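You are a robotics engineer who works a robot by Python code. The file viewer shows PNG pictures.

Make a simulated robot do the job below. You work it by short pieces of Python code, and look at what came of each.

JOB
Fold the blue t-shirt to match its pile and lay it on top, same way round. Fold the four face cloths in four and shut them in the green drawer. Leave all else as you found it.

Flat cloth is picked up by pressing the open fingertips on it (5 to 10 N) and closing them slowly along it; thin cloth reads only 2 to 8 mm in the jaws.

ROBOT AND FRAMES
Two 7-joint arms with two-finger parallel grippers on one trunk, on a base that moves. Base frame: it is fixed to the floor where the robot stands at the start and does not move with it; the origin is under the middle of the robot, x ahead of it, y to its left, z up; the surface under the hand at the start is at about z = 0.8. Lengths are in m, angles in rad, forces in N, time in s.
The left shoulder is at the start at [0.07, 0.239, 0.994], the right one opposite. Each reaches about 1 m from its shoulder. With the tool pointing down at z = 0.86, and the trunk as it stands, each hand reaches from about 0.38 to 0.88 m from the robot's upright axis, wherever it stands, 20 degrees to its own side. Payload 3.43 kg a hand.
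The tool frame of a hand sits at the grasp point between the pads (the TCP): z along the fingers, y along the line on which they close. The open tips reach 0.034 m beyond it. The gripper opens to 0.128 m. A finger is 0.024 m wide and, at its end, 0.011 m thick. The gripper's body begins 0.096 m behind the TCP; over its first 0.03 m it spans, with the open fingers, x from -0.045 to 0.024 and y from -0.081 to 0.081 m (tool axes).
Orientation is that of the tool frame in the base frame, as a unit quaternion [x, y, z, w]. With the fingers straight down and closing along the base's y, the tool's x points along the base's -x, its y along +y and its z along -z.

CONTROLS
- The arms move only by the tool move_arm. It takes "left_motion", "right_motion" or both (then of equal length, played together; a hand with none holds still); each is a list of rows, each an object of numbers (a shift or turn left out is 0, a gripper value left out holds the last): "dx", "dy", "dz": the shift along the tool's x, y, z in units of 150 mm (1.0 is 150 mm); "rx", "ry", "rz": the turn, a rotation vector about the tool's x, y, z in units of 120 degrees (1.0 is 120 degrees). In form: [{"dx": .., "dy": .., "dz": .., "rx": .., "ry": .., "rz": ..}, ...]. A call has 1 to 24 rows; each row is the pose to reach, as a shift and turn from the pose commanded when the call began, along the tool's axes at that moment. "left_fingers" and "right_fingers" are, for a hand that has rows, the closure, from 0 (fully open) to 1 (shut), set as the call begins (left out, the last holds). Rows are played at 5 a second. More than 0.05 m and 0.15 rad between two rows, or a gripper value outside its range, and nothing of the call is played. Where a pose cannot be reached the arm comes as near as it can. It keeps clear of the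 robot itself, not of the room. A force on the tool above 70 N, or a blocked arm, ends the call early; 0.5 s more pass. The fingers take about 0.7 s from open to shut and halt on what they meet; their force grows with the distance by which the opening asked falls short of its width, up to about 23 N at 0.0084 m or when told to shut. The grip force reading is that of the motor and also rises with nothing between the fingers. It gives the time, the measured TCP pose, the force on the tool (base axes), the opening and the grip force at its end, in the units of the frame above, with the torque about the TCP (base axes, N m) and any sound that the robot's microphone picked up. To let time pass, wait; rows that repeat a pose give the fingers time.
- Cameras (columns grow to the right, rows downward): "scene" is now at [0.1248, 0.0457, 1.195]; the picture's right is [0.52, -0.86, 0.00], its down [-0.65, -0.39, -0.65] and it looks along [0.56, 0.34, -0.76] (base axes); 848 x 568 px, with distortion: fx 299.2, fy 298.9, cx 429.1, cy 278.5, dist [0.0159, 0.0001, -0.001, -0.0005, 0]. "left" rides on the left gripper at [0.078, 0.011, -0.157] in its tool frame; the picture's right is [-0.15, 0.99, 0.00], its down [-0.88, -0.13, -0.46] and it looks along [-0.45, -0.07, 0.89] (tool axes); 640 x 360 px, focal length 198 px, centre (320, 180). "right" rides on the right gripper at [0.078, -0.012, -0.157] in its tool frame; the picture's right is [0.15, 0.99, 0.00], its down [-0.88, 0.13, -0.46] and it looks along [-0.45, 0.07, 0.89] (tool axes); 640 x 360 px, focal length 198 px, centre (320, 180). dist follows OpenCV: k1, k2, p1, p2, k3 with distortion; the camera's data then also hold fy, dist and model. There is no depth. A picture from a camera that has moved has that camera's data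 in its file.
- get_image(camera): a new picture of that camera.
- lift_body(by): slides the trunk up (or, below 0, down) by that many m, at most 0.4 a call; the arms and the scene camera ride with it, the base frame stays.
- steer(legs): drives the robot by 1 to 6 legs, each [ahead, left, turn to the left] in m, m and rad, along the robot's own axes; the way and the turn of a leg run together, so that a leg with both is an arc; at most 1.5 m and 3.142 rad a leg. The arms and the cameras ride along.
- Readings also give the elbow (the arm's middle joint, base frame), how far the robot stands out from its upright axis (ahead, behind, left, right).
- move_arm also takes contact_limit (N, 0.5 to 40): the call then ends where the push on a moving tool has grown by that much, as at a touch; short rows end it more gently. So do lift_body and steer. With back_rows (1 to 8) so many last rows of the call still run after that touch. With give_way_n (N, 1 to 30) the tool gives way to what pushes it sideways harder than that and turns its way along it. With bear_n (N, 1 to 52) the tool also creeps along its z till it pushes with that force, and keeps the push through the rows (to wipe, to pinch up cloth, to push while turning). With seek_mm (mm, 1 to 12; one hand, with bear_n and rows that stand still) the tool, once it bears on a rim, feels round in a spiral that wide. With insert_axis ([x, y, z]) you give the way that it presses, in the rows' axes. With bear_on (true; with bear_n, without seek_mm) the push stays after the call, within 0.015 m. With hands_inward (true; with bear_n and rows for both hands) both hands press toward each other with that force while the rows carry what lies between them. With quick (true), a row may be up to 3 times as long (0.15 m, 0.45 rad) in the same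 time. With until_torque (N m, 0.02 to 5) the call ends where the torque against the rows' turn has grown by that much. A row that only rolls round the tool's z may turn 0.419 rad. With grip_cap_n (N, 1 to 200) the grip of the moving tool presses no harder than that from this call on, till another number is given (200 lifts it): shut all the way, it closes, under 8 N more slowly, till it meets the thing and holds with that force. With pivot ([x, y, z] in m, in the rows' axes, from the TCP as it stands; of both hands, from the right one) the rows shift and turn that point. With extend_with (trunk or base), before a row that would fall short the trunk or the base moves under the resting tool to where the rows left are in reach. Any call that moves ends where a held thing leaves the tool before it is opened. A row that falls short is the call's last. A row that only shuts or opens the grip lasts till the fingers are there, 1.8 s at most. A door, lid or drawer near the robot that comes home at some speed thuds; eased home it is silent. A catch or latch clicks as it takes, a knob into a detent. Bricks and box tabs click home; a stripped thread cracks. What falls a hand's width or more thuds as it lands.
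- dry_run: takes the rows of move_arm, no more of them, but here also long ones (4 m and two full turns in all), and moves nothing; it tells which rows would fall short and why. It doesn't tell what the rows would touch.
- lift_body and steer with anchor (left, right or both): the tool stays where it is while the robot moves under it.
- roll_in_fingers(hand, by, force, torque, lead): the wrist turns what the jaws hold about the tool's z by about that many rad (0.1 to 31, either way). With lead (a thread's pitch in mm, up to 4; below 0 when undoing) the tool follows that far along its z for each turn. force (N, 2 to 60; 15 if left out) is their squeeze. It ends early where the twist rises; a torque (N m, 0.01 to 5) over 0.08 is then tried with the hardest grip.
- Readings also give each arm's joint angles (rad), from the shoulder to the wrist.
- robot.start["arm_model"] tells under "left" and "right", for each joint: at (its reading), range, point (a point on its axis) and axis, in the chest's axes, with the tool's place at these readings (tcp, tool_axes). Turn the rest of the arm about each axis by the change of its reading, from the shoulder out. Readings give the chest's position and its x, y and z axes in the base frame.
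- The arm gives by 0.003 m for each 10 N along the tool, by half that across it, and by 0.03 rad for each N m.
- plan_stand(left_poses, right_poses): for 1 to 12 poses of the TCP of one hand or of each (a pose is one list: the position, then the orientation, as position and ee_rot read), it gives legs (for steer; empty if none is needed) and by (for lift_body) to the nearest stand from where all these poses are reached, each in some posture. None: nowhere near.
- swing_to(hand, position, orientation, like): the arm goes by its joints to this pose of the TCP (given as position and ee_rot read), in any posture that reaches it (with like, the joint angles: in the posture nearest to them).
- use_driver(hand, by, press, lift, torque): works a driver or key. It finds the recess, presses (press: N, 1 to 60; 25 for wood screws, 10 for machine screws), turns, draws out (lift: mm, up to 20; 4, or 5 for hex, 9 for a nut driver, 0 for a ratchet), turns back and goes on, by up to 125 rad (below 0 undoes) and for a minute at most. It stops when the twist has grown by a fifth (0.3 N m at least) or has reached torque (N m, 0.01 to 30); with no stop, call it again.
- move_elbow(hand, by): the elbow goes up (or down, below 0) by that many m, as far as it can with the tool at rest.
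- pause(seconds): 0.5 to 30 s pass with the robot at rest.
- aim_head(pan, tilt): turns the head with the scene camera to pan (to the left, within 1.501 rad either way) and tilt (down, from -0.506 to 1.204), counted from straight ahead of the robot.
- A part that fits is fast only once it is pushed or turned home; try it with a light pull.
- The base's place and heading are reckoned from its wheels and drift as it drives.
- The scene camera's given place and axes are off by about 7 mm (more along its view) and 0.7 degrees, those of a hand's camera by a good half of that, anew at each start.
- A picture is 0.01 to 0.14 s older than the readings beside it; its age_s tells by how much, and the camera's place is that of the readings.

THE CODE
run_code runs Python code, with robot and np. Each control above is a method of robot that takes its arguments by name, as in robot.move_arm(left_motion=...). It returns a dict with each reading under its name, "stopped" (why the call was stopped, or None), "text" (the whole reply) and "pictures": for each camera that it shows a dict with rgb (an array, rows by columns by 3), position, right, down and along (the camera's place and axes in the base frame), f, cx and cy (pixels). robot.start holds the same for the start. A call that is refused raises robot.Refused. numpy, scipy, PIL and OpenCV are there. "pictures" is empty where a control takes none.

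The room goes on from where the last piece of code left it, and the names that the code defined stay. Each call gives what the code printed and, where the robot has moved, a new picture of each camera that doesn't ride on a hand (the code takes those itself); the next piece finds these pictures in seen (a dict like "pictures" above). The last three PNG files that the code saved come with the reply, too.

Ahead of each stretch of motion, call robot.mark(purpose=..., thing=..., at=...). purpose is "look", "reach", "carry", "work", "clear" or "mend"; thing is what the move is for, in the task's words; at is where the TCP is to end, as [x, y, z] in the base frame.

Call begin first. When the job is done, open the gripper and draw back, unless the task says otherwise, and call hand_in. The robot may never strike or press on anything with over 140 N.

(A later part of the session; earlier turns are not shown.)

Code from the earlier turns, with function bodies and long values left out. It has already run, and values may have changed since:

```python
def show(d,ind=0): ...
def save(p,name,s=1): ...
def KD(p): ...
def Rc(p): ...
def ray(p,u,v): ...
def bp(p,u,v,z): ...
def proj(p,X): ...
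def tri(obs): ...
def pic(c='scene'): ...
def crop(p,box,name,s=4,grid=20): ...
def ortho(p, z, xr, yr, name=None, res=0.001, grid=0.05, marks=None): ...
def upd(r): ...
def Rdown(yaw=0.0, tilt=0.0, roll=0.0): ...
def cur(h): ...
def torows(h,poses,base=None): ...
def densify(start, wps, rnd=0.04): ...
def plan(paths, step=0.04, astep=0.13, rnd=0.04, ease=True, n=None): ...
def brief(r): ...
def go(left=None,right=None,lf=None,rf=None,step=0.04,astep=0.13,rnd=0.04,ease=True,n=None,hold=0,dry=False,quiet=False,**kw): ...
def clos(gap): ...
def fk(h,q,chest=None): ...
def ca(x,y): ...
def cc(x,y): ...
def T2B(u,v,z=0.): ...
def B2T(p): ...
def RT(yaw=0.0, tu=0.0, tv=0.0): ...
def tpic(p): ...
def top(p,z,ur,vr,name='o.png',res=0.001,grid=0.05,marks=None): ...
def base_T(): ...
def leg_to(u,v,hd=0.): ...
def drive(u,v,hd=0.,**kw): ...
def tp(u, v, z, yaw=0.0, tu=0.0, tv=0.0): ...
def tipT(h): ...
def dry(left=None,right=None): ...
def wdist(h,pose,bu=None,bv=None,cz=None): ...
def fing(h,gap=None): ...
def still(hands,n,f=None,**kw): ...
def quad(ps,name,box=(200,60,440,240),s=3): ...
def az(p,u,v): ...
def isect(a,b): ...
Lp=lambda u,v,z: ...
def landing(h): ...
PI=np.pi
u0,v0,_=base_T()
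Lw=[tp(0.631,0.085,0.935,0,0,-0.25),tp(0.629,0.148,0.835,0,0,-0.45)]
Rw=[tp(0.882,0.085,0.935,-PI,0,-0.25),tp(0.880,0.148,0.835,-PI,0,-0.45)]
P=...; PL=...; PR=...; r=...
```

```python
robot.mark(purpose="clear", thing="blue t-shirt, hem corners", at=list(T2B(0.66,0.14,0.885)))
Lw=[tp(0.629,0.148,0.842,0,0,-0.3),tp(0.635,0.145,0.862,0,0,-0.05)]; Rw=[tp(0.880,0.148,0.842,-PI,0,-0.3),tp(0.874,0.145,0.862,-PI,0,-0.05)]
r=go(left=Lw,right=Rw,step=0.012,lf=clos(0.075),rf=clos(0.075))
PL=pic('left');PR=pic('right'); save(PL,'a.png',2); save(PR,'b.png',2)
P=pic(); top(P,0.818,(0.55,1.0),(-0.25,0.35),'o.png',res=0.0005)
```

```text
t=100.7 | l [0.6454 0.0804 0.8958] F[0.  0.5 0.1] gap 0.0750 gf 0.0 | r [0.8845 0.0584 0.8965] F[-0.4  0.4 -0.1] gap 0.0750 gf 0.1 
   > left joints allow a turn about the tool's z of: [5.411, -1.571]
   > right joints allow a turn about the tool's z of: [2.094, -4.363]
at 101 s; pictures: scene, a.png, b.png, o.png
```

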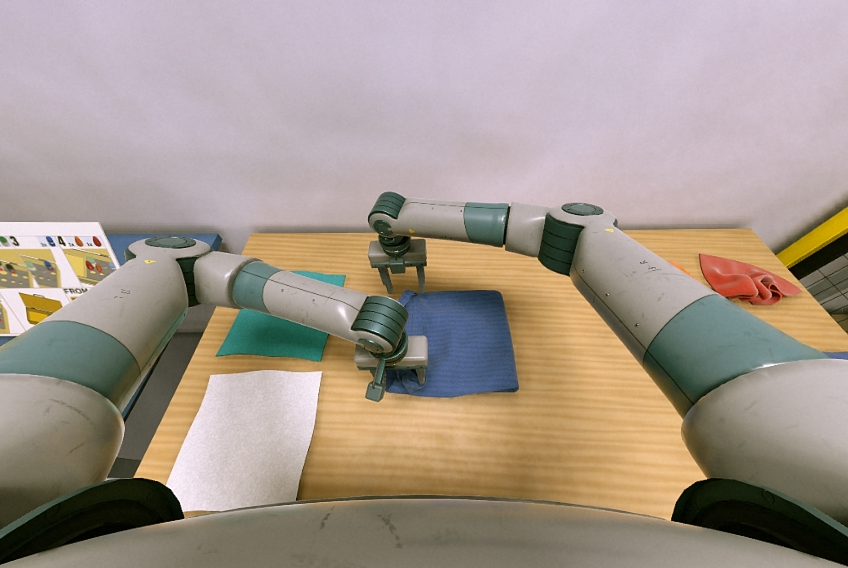

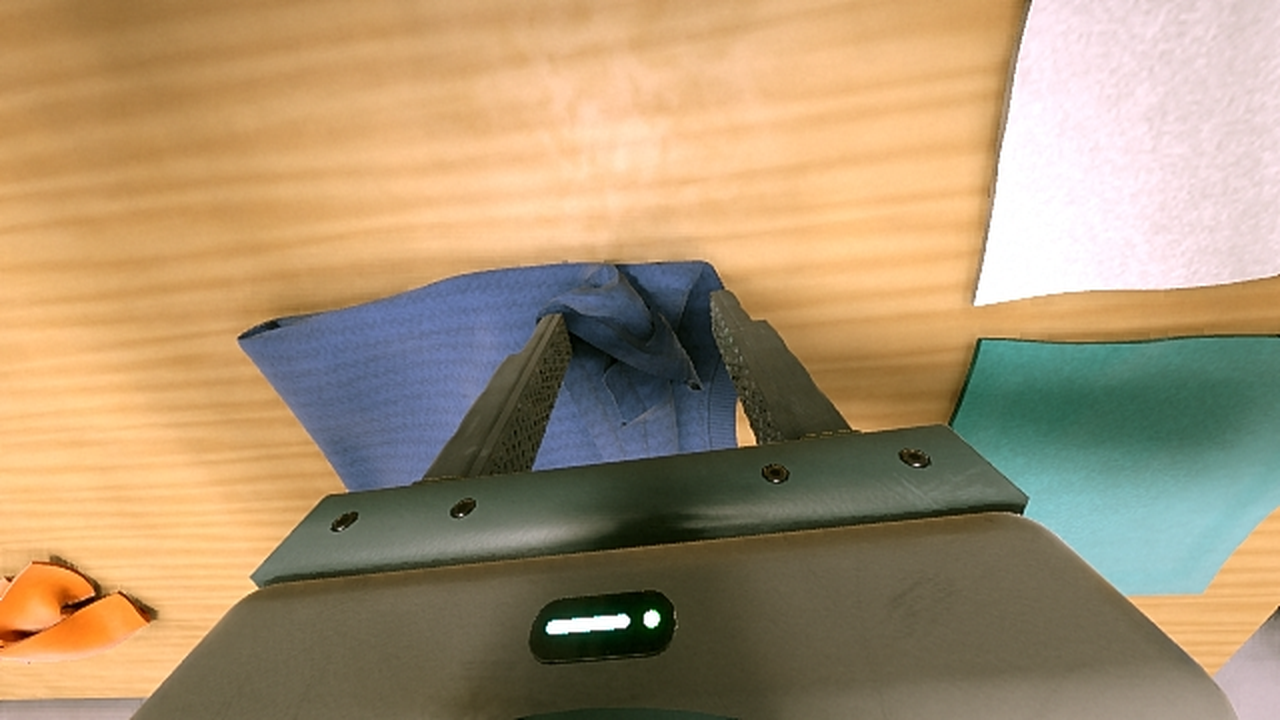

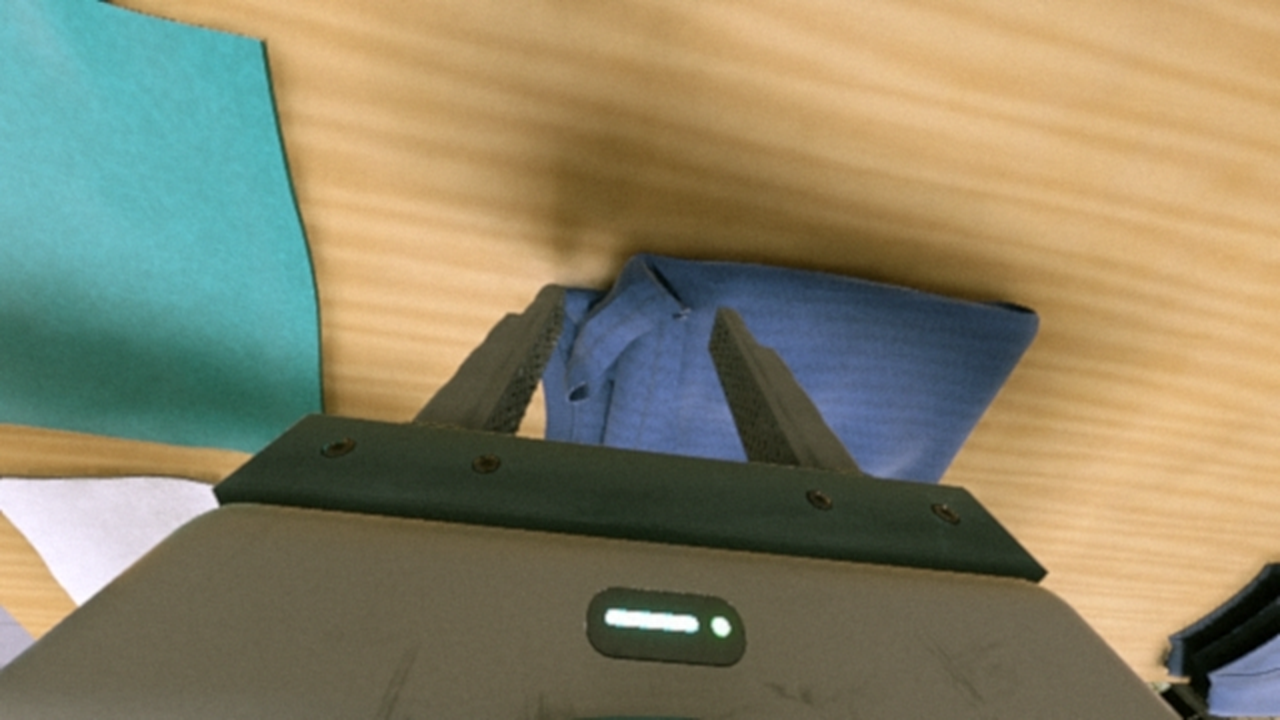

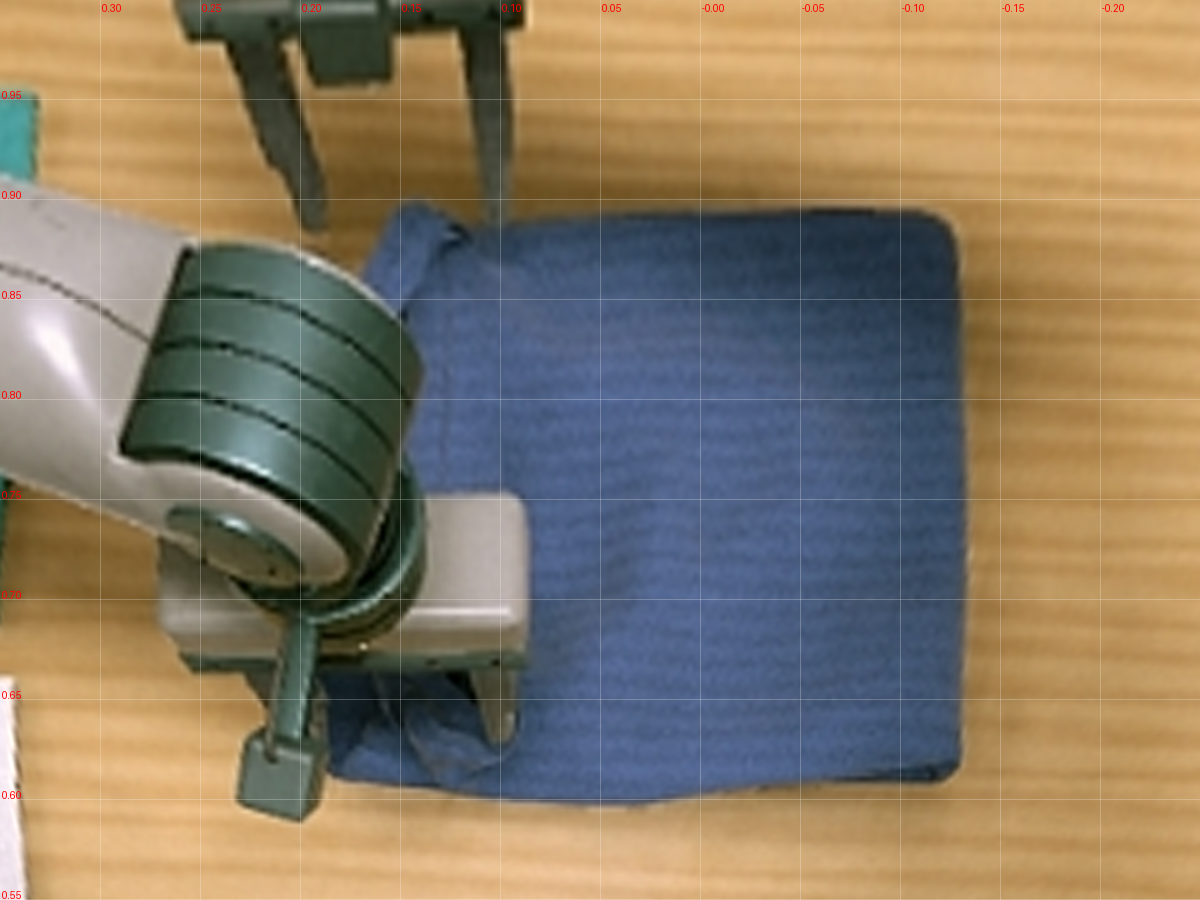

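```python
crop(PL,(230,110,400,240),'a.png',7,grid=0); crop(PR,(250,110,400,230),'b.png',7,grid=0); crop(P,(370,350,450,410),'c.png',12,grid=0)
print(tipT('left'),tipT('right'))
```

```text
[0.6341 0.1427 0.8618] [0.8741 0.1446 0.8626]
at 101 s; pictures: a.png, b.png, c.png
```

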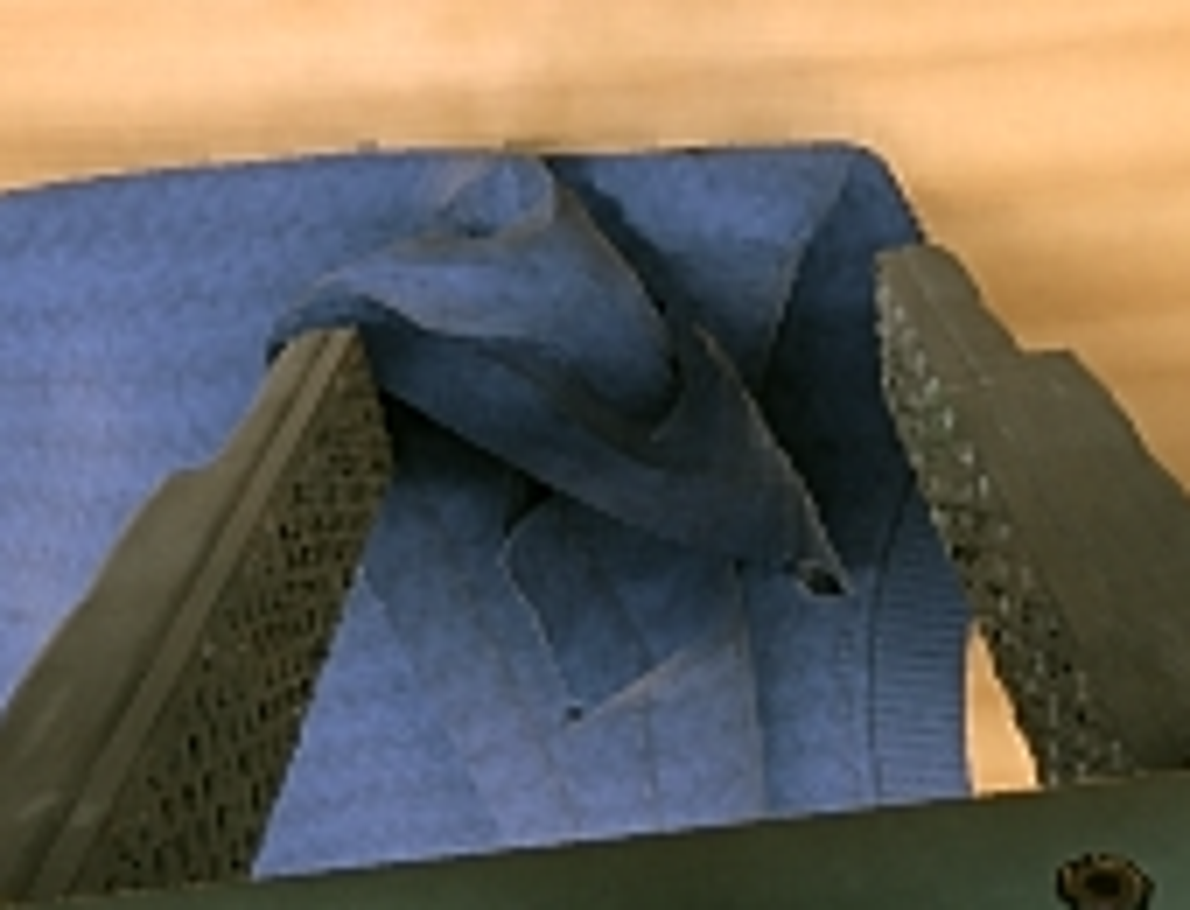

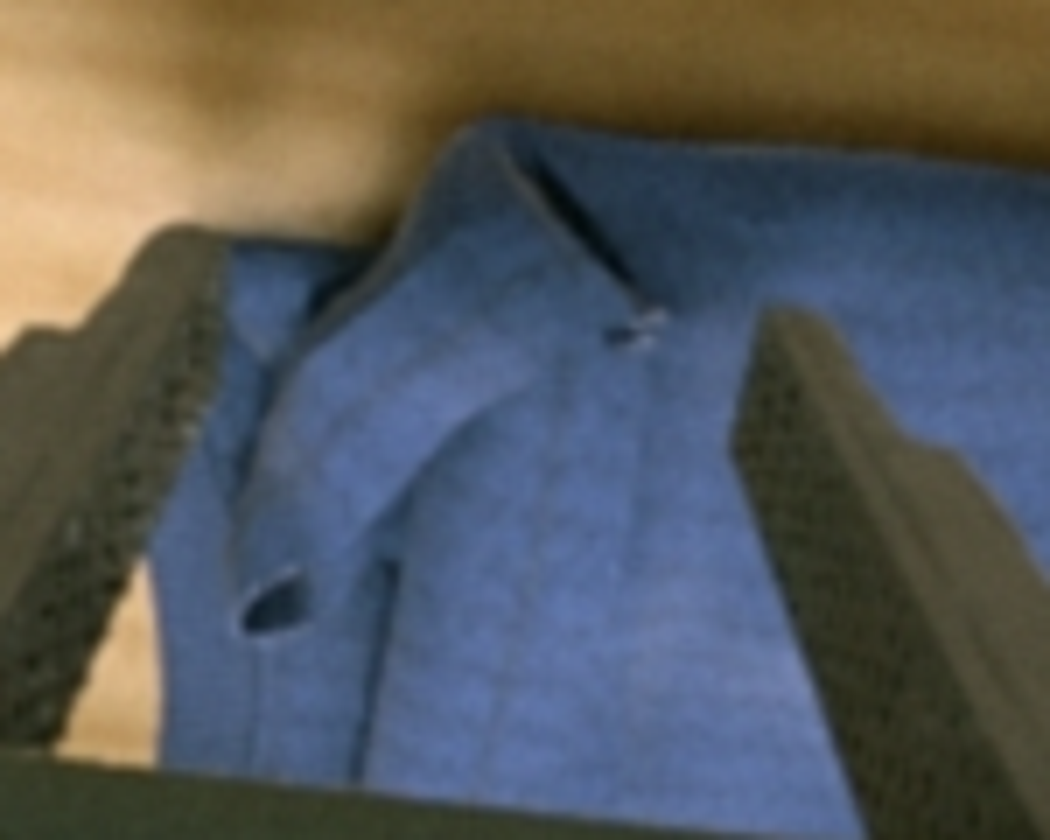

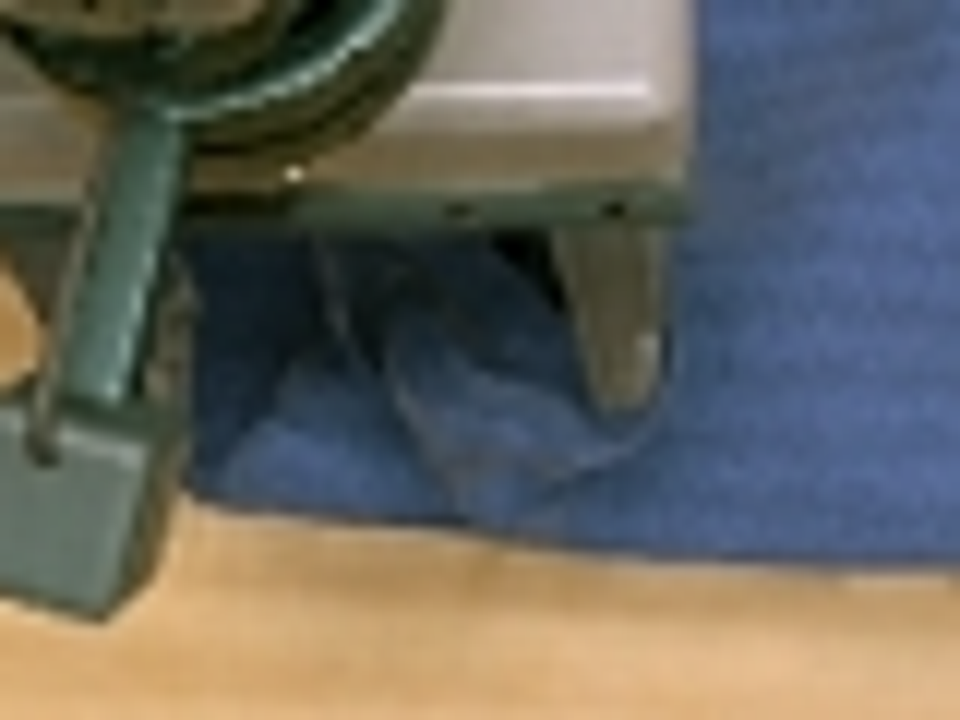

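```python
crop(P,(385,280,445,325),'a.png',18,grid=5)
def T2px(P,u,v,z): return proj(P,T2B(u,v,z))[0]
print(T2px(P,0.88,0.115,0.818))
X,e=tri([(PR,342.6,154.7),(P,*T2px(P,0.881,0.115,0.818))]); print(B2T(X),e)
X,e=tri([(PR,320,126.5),(P,*T2px(P,0.898,0.143,0.818))]); print(B2T(X),e)
X,e=tri([(PR,518,157),(P,*T2px(P,0.886,-0.122,0.818))]); print(B2T(X),e)
```

```text
[416.9551 294.6532]
[0.8746 0.1151 0.8278] [0.0006, 0.0006]
[0.9012 0.1449 0.8126] [0.0015, 0.0015]
[ 0.8939 -0.1264  0.8105] [0.0032, 0.0032]
at 101 s; pictures: a.png
```

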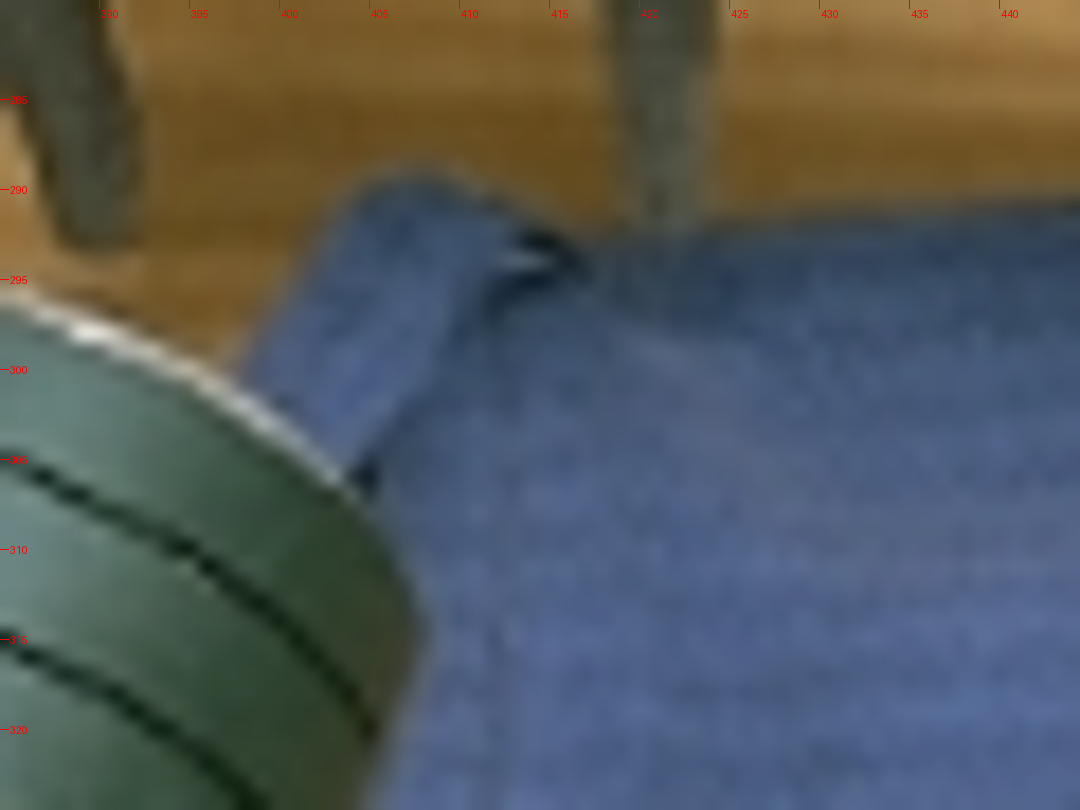

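```python
robot.mark(purpose="mend", thing="blue t-shirt, turn the hem's edge out flat", at=list(T2B(0.636,0.225,0.873)))
Lw=[tp(0.634,0.146,0.863,0,0,0.05),tp(0.636,0.195,0.866,0,0,0.15),tp(0.637,0.230,0.842,0,0,0.2)]
Rw=[tp(0.866,0.135,0.827,-PI,0,0.2),tp(0.866,0.185,0.828,-PI,0,0.2),tp(0.866,0.228,0.830,-PI,0,0.2)]
r=go(left=Lw,right=Rw,step=0.012,astep=0.1,rnd=0.01)
PL=pic('left');PR=pic('right'); crop(PL,(150,90,400,250),'a.png',5,grid=0); crop(PR,(250,90,500,250),'b.png',5,grid=0)
P=pic(); top(P,0.818,(0.55,1.0),(-0.25,0.35),'o.png',res=0.0005)
```

```text
t=103.7 | l [0.6563 0.1592 0.8753] F[-0.2 -1.1  0.3] gap 0.0750 gf 0.1 | r [0.8839 0.1334 0.8634] F[-0.7 -0.2  0.1] gap 0.0750 gf 0.1 
   > left joints allow a turn about the tool's z of: [5.236, -1.396]
   > right joints allow a turn about the tool's z of: [2.094, -4.189]
at 104 s; pictures: scene, a.png, b.png, o.png
```

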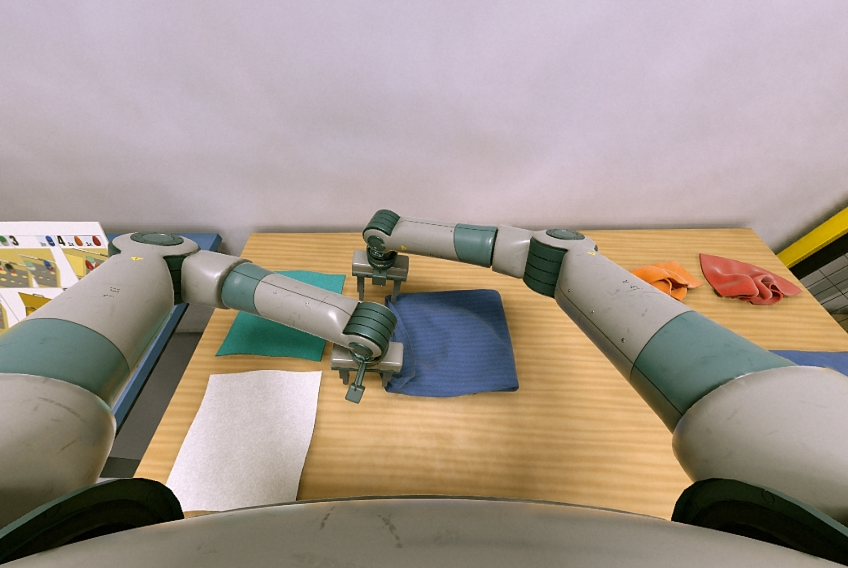

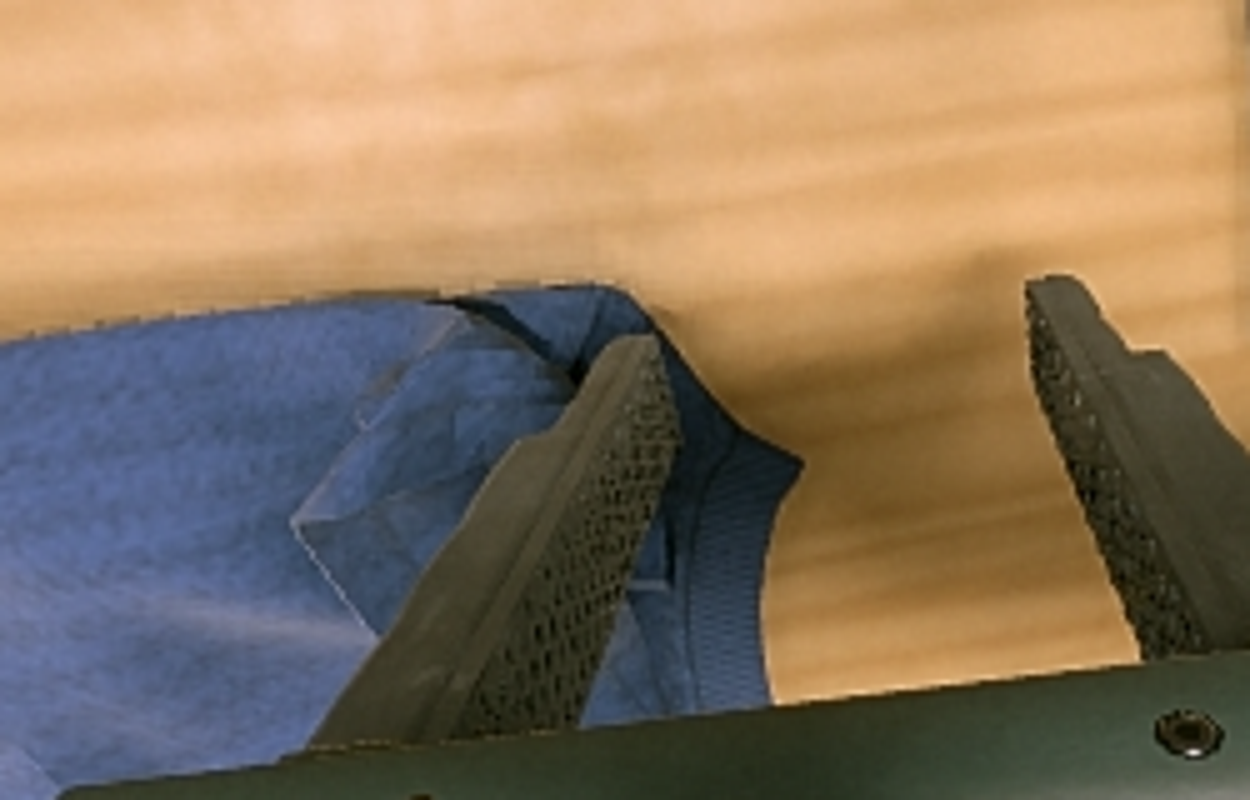

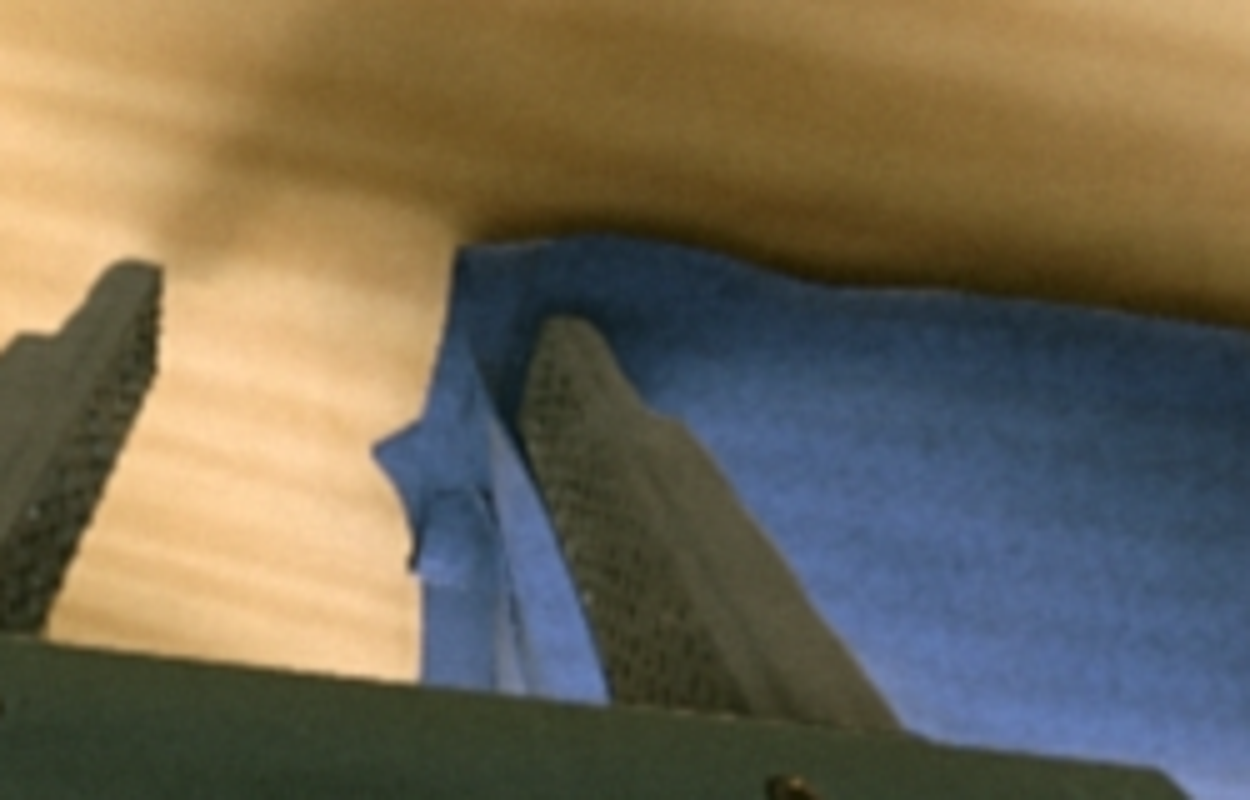

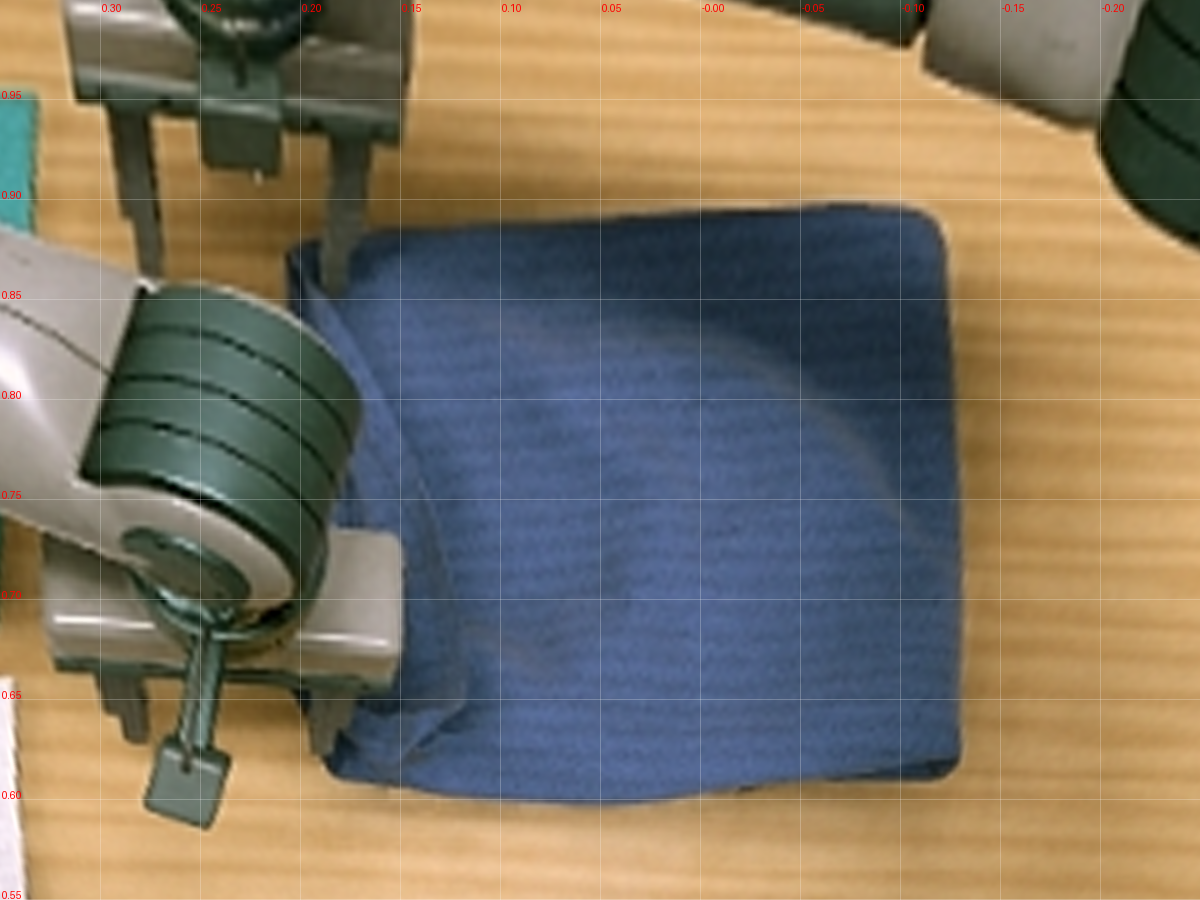

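```python
Lw=[tp(0.642,0.215,0.872,0,0,0.2),tp(0.650,0.135,0.868,0,0,0.2),tp(0.650,0.132,0.8265,0,0,0.2),tp(0.648,0.185,0.827,0,0,0.2),tp(0.645,0.230,0.829,0,0,0.2)]
r=go(left=Lw,step=0.015,rnd=0.012)
PL=pic('left');PR=pic('right'); crop(PL,(150,90,400,250),'a.png',5,grid=0); crop(PR,(250,90,500,250),'b.png',5,grid=0)
P=pic(); top(P,0.818,(0.55,1.0),(-0.25,0.35),'o.png',res=0.0005)
```

```text
t=108.3 | l [0.6641 0.1575 0.8622] F[ 0.5 -1.1  0.6] gap 0.0750 gf 0.5 | r [0.8841 0.1337 0.8632] F[-1.3 -0.1  0.5] gap 0.0750 gf 0.1 
   > left joints allow a turn about the tool's z of: [5.236, -1.396]
at 109 s; pictures: scene, a.png, b.png, o.png
```

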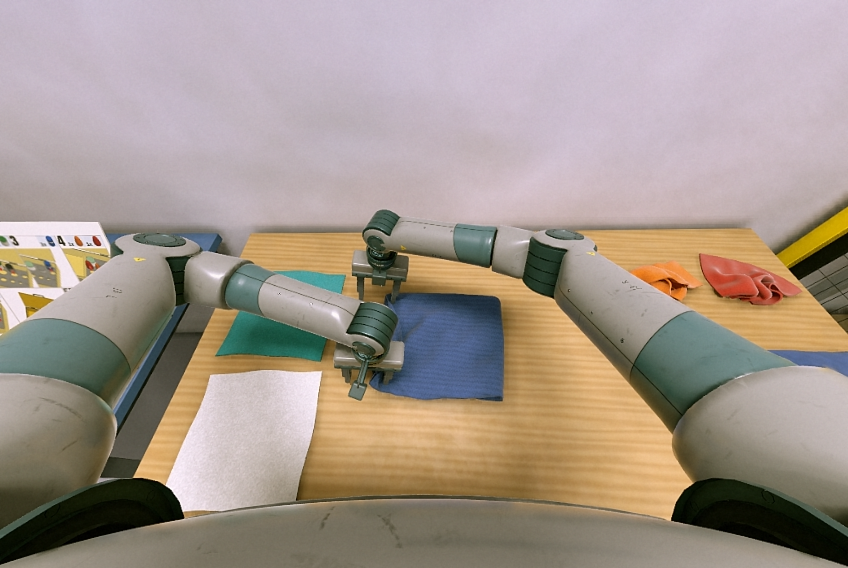

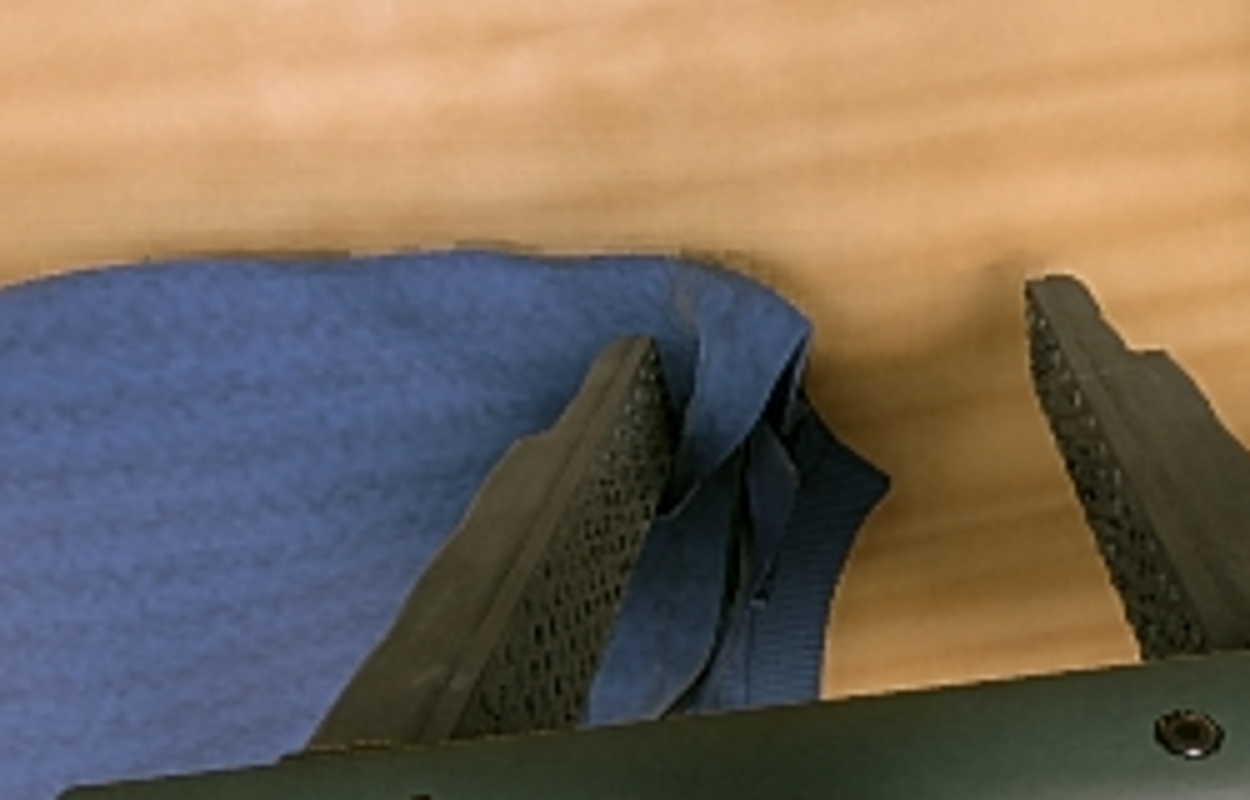

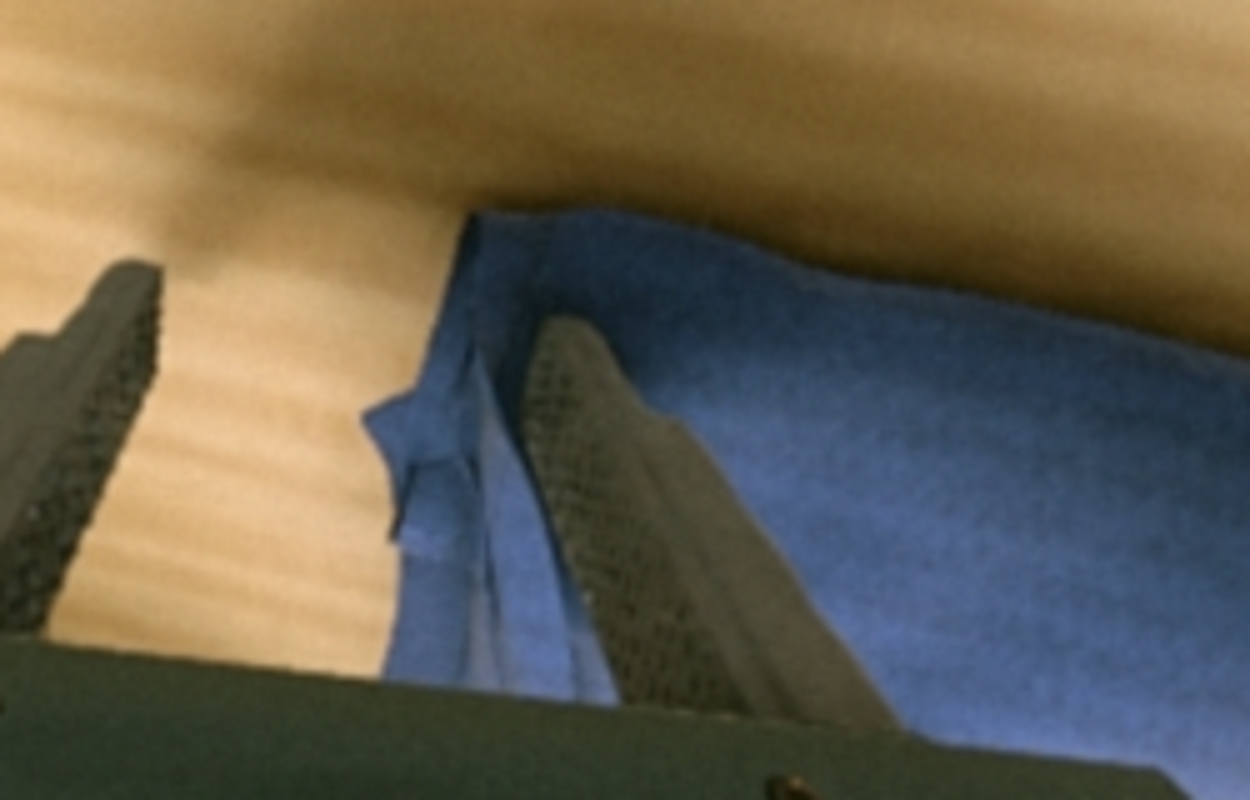

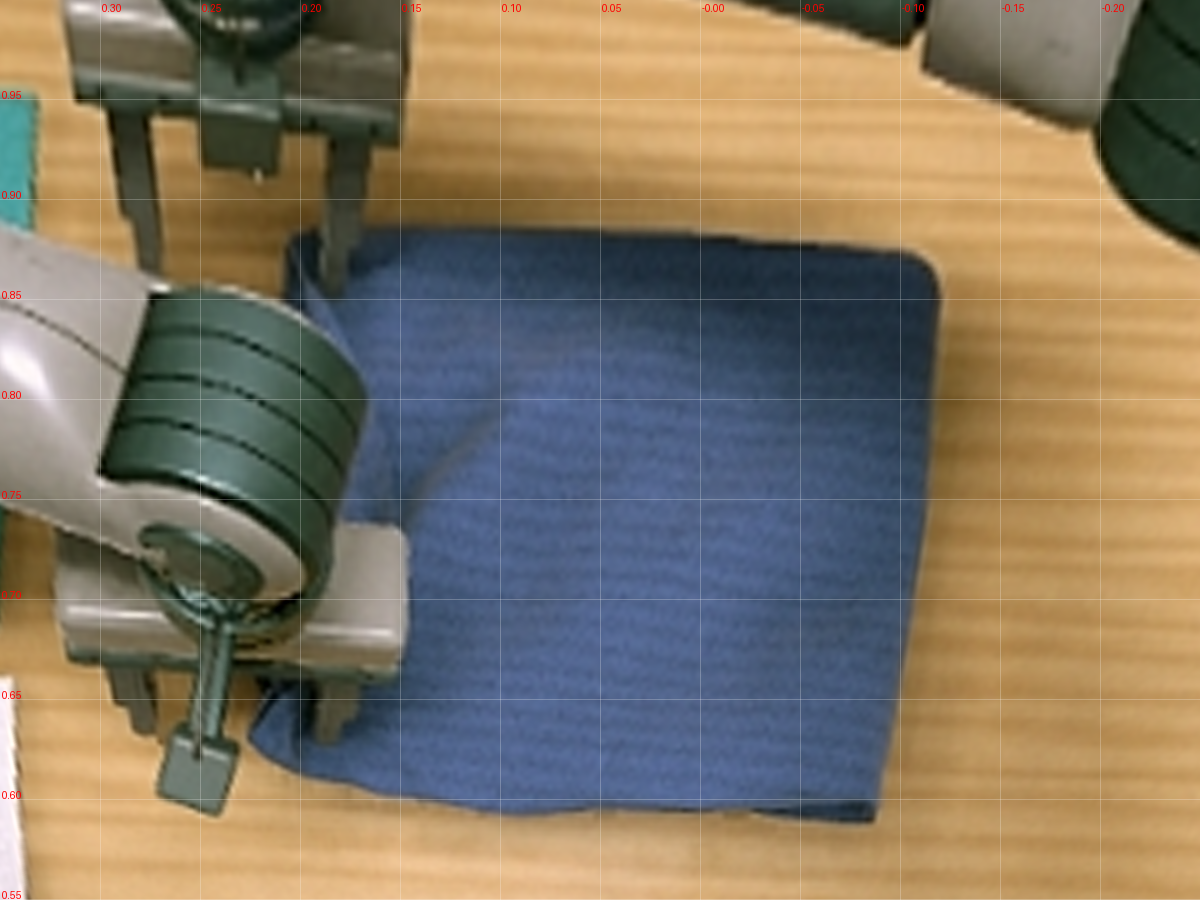

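```python
Lw=[tp(0.647,0.235,0.846,0,0,0.2),tp(0.650,0.280,0.852,0,0,0.2),tp(0.62,0.30,0.90,0,0,0.1)]
Rw=[tp(0.858,0.230,0.843,-PI,0,0.2),tp(0.858,0.268,0.850,-PI,0,0.2),tp(0.858,0.27,0.90,-PI,0,0.1)]
r=go(left=Lw,right=Rw,step=0.015,rnd=0.012)
PL=pic('left');PR=pic('right'); crop(PL,(100,90,400,260),'a.png',4,grid=0); crop(PR,(250,90,550,260),'b.png',4,grid=0)
P=pic(); top(P,0.815,(0.55,1.0),(-0.25,0.35),'o.png',res=0.0005)
```

```text
t=111.2 | l [0.6464 0.2332 0.9337] F[ 0.9 -0.4 -0.7] gap 0.0750 gf 0.1 | r [0.8802 0.1797 0.934 ] F[-0.7  0.5 -0.1] gap 0.0750 gf 0.1 
   > left joints allow a turn about the tool's z of: [5.061, -1.571]
   > right joints allow a turn about the tool's z of: [1.92, -4.363]
at 111 s; pictures: scene, a.png, b.png, o.png
```

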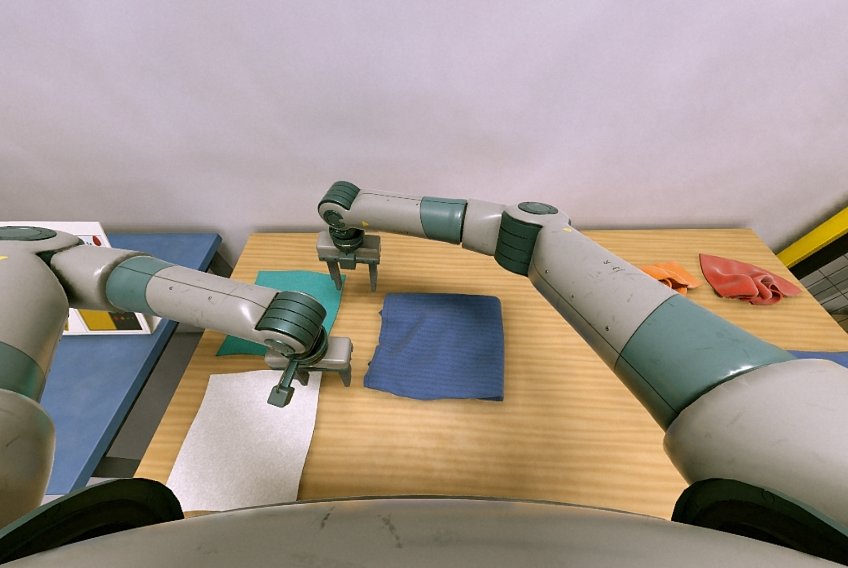

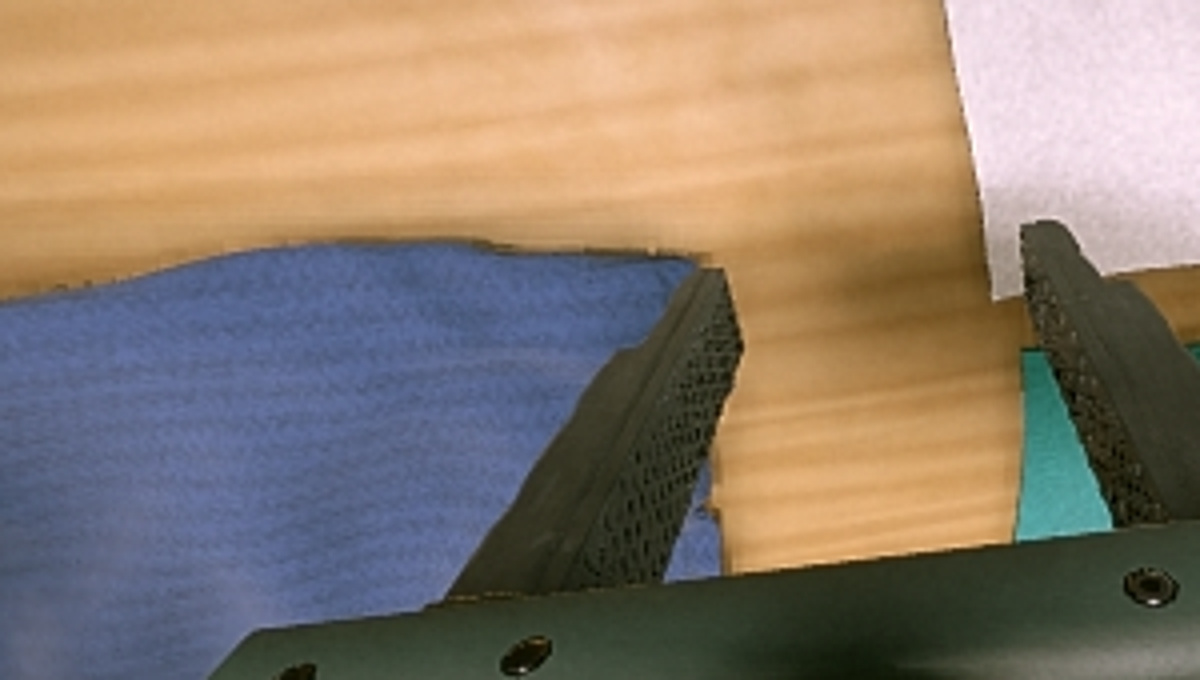

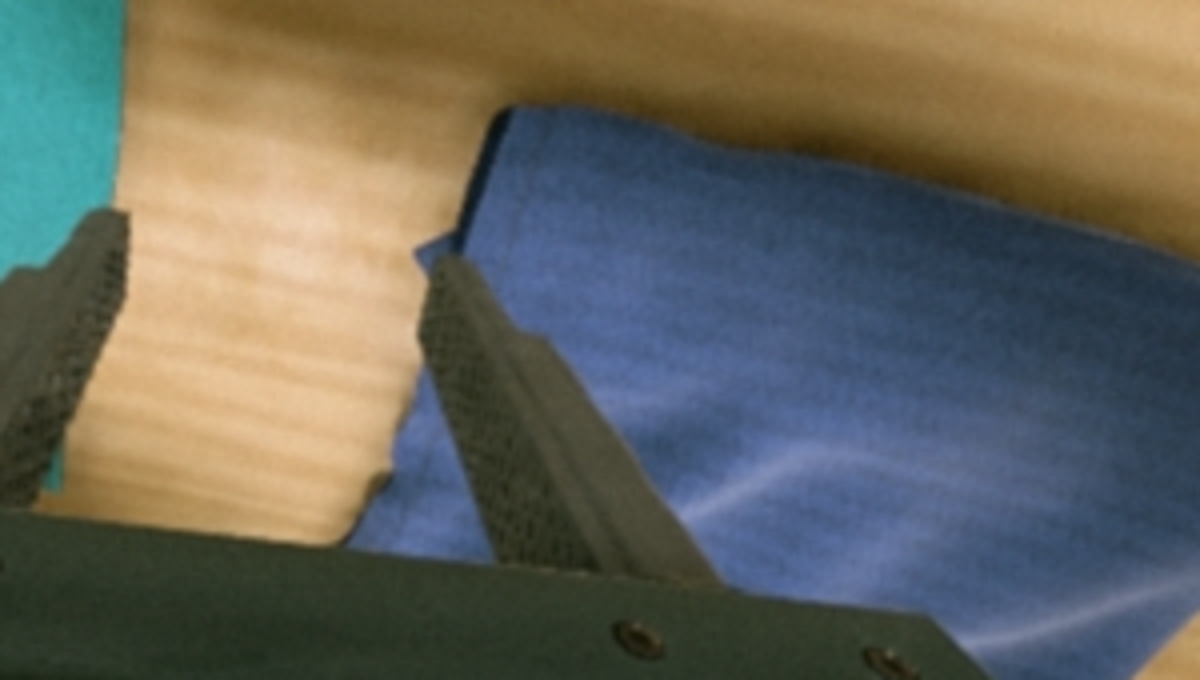

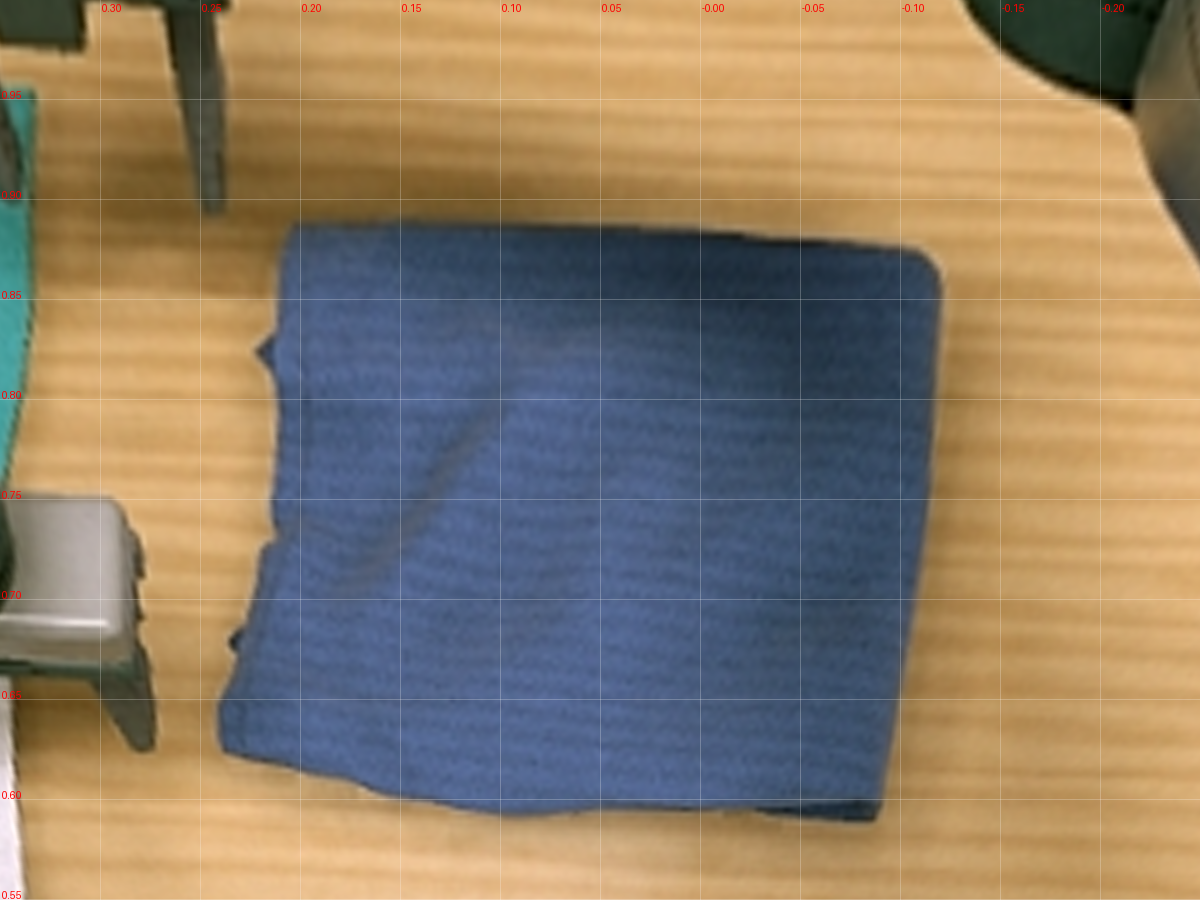

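```python
robot.mark(purpose="reach", thing="folded blue t-shirt, to slide it to the table edge", at=list(T2B(0.757,0.13,0.87)))
drive(0.06,-0.03)
P=pic(); top(P,0.815,(0.3,1.0),(-0.4,0.45),'o.png',res=0.0008)
print(tipT('left'),tipT('right'))
```

```text
t=113.9 | l [0.4185 0.1448 0.9339] F[ 0.6 -0.6  0.5] gap 0.0750 gf 0.0 | r [0.6523 0.0905 0.9343] F[-0.8  0.2  0.4] gap 0.0750 gf 0.1 
base [ 0.0683 -0.0244 -0.017 ]
[0.4021 0.1894 0.9001] [0.6399 0.1586 0.9005]
at 114 s; pictures: scene, o.png
```

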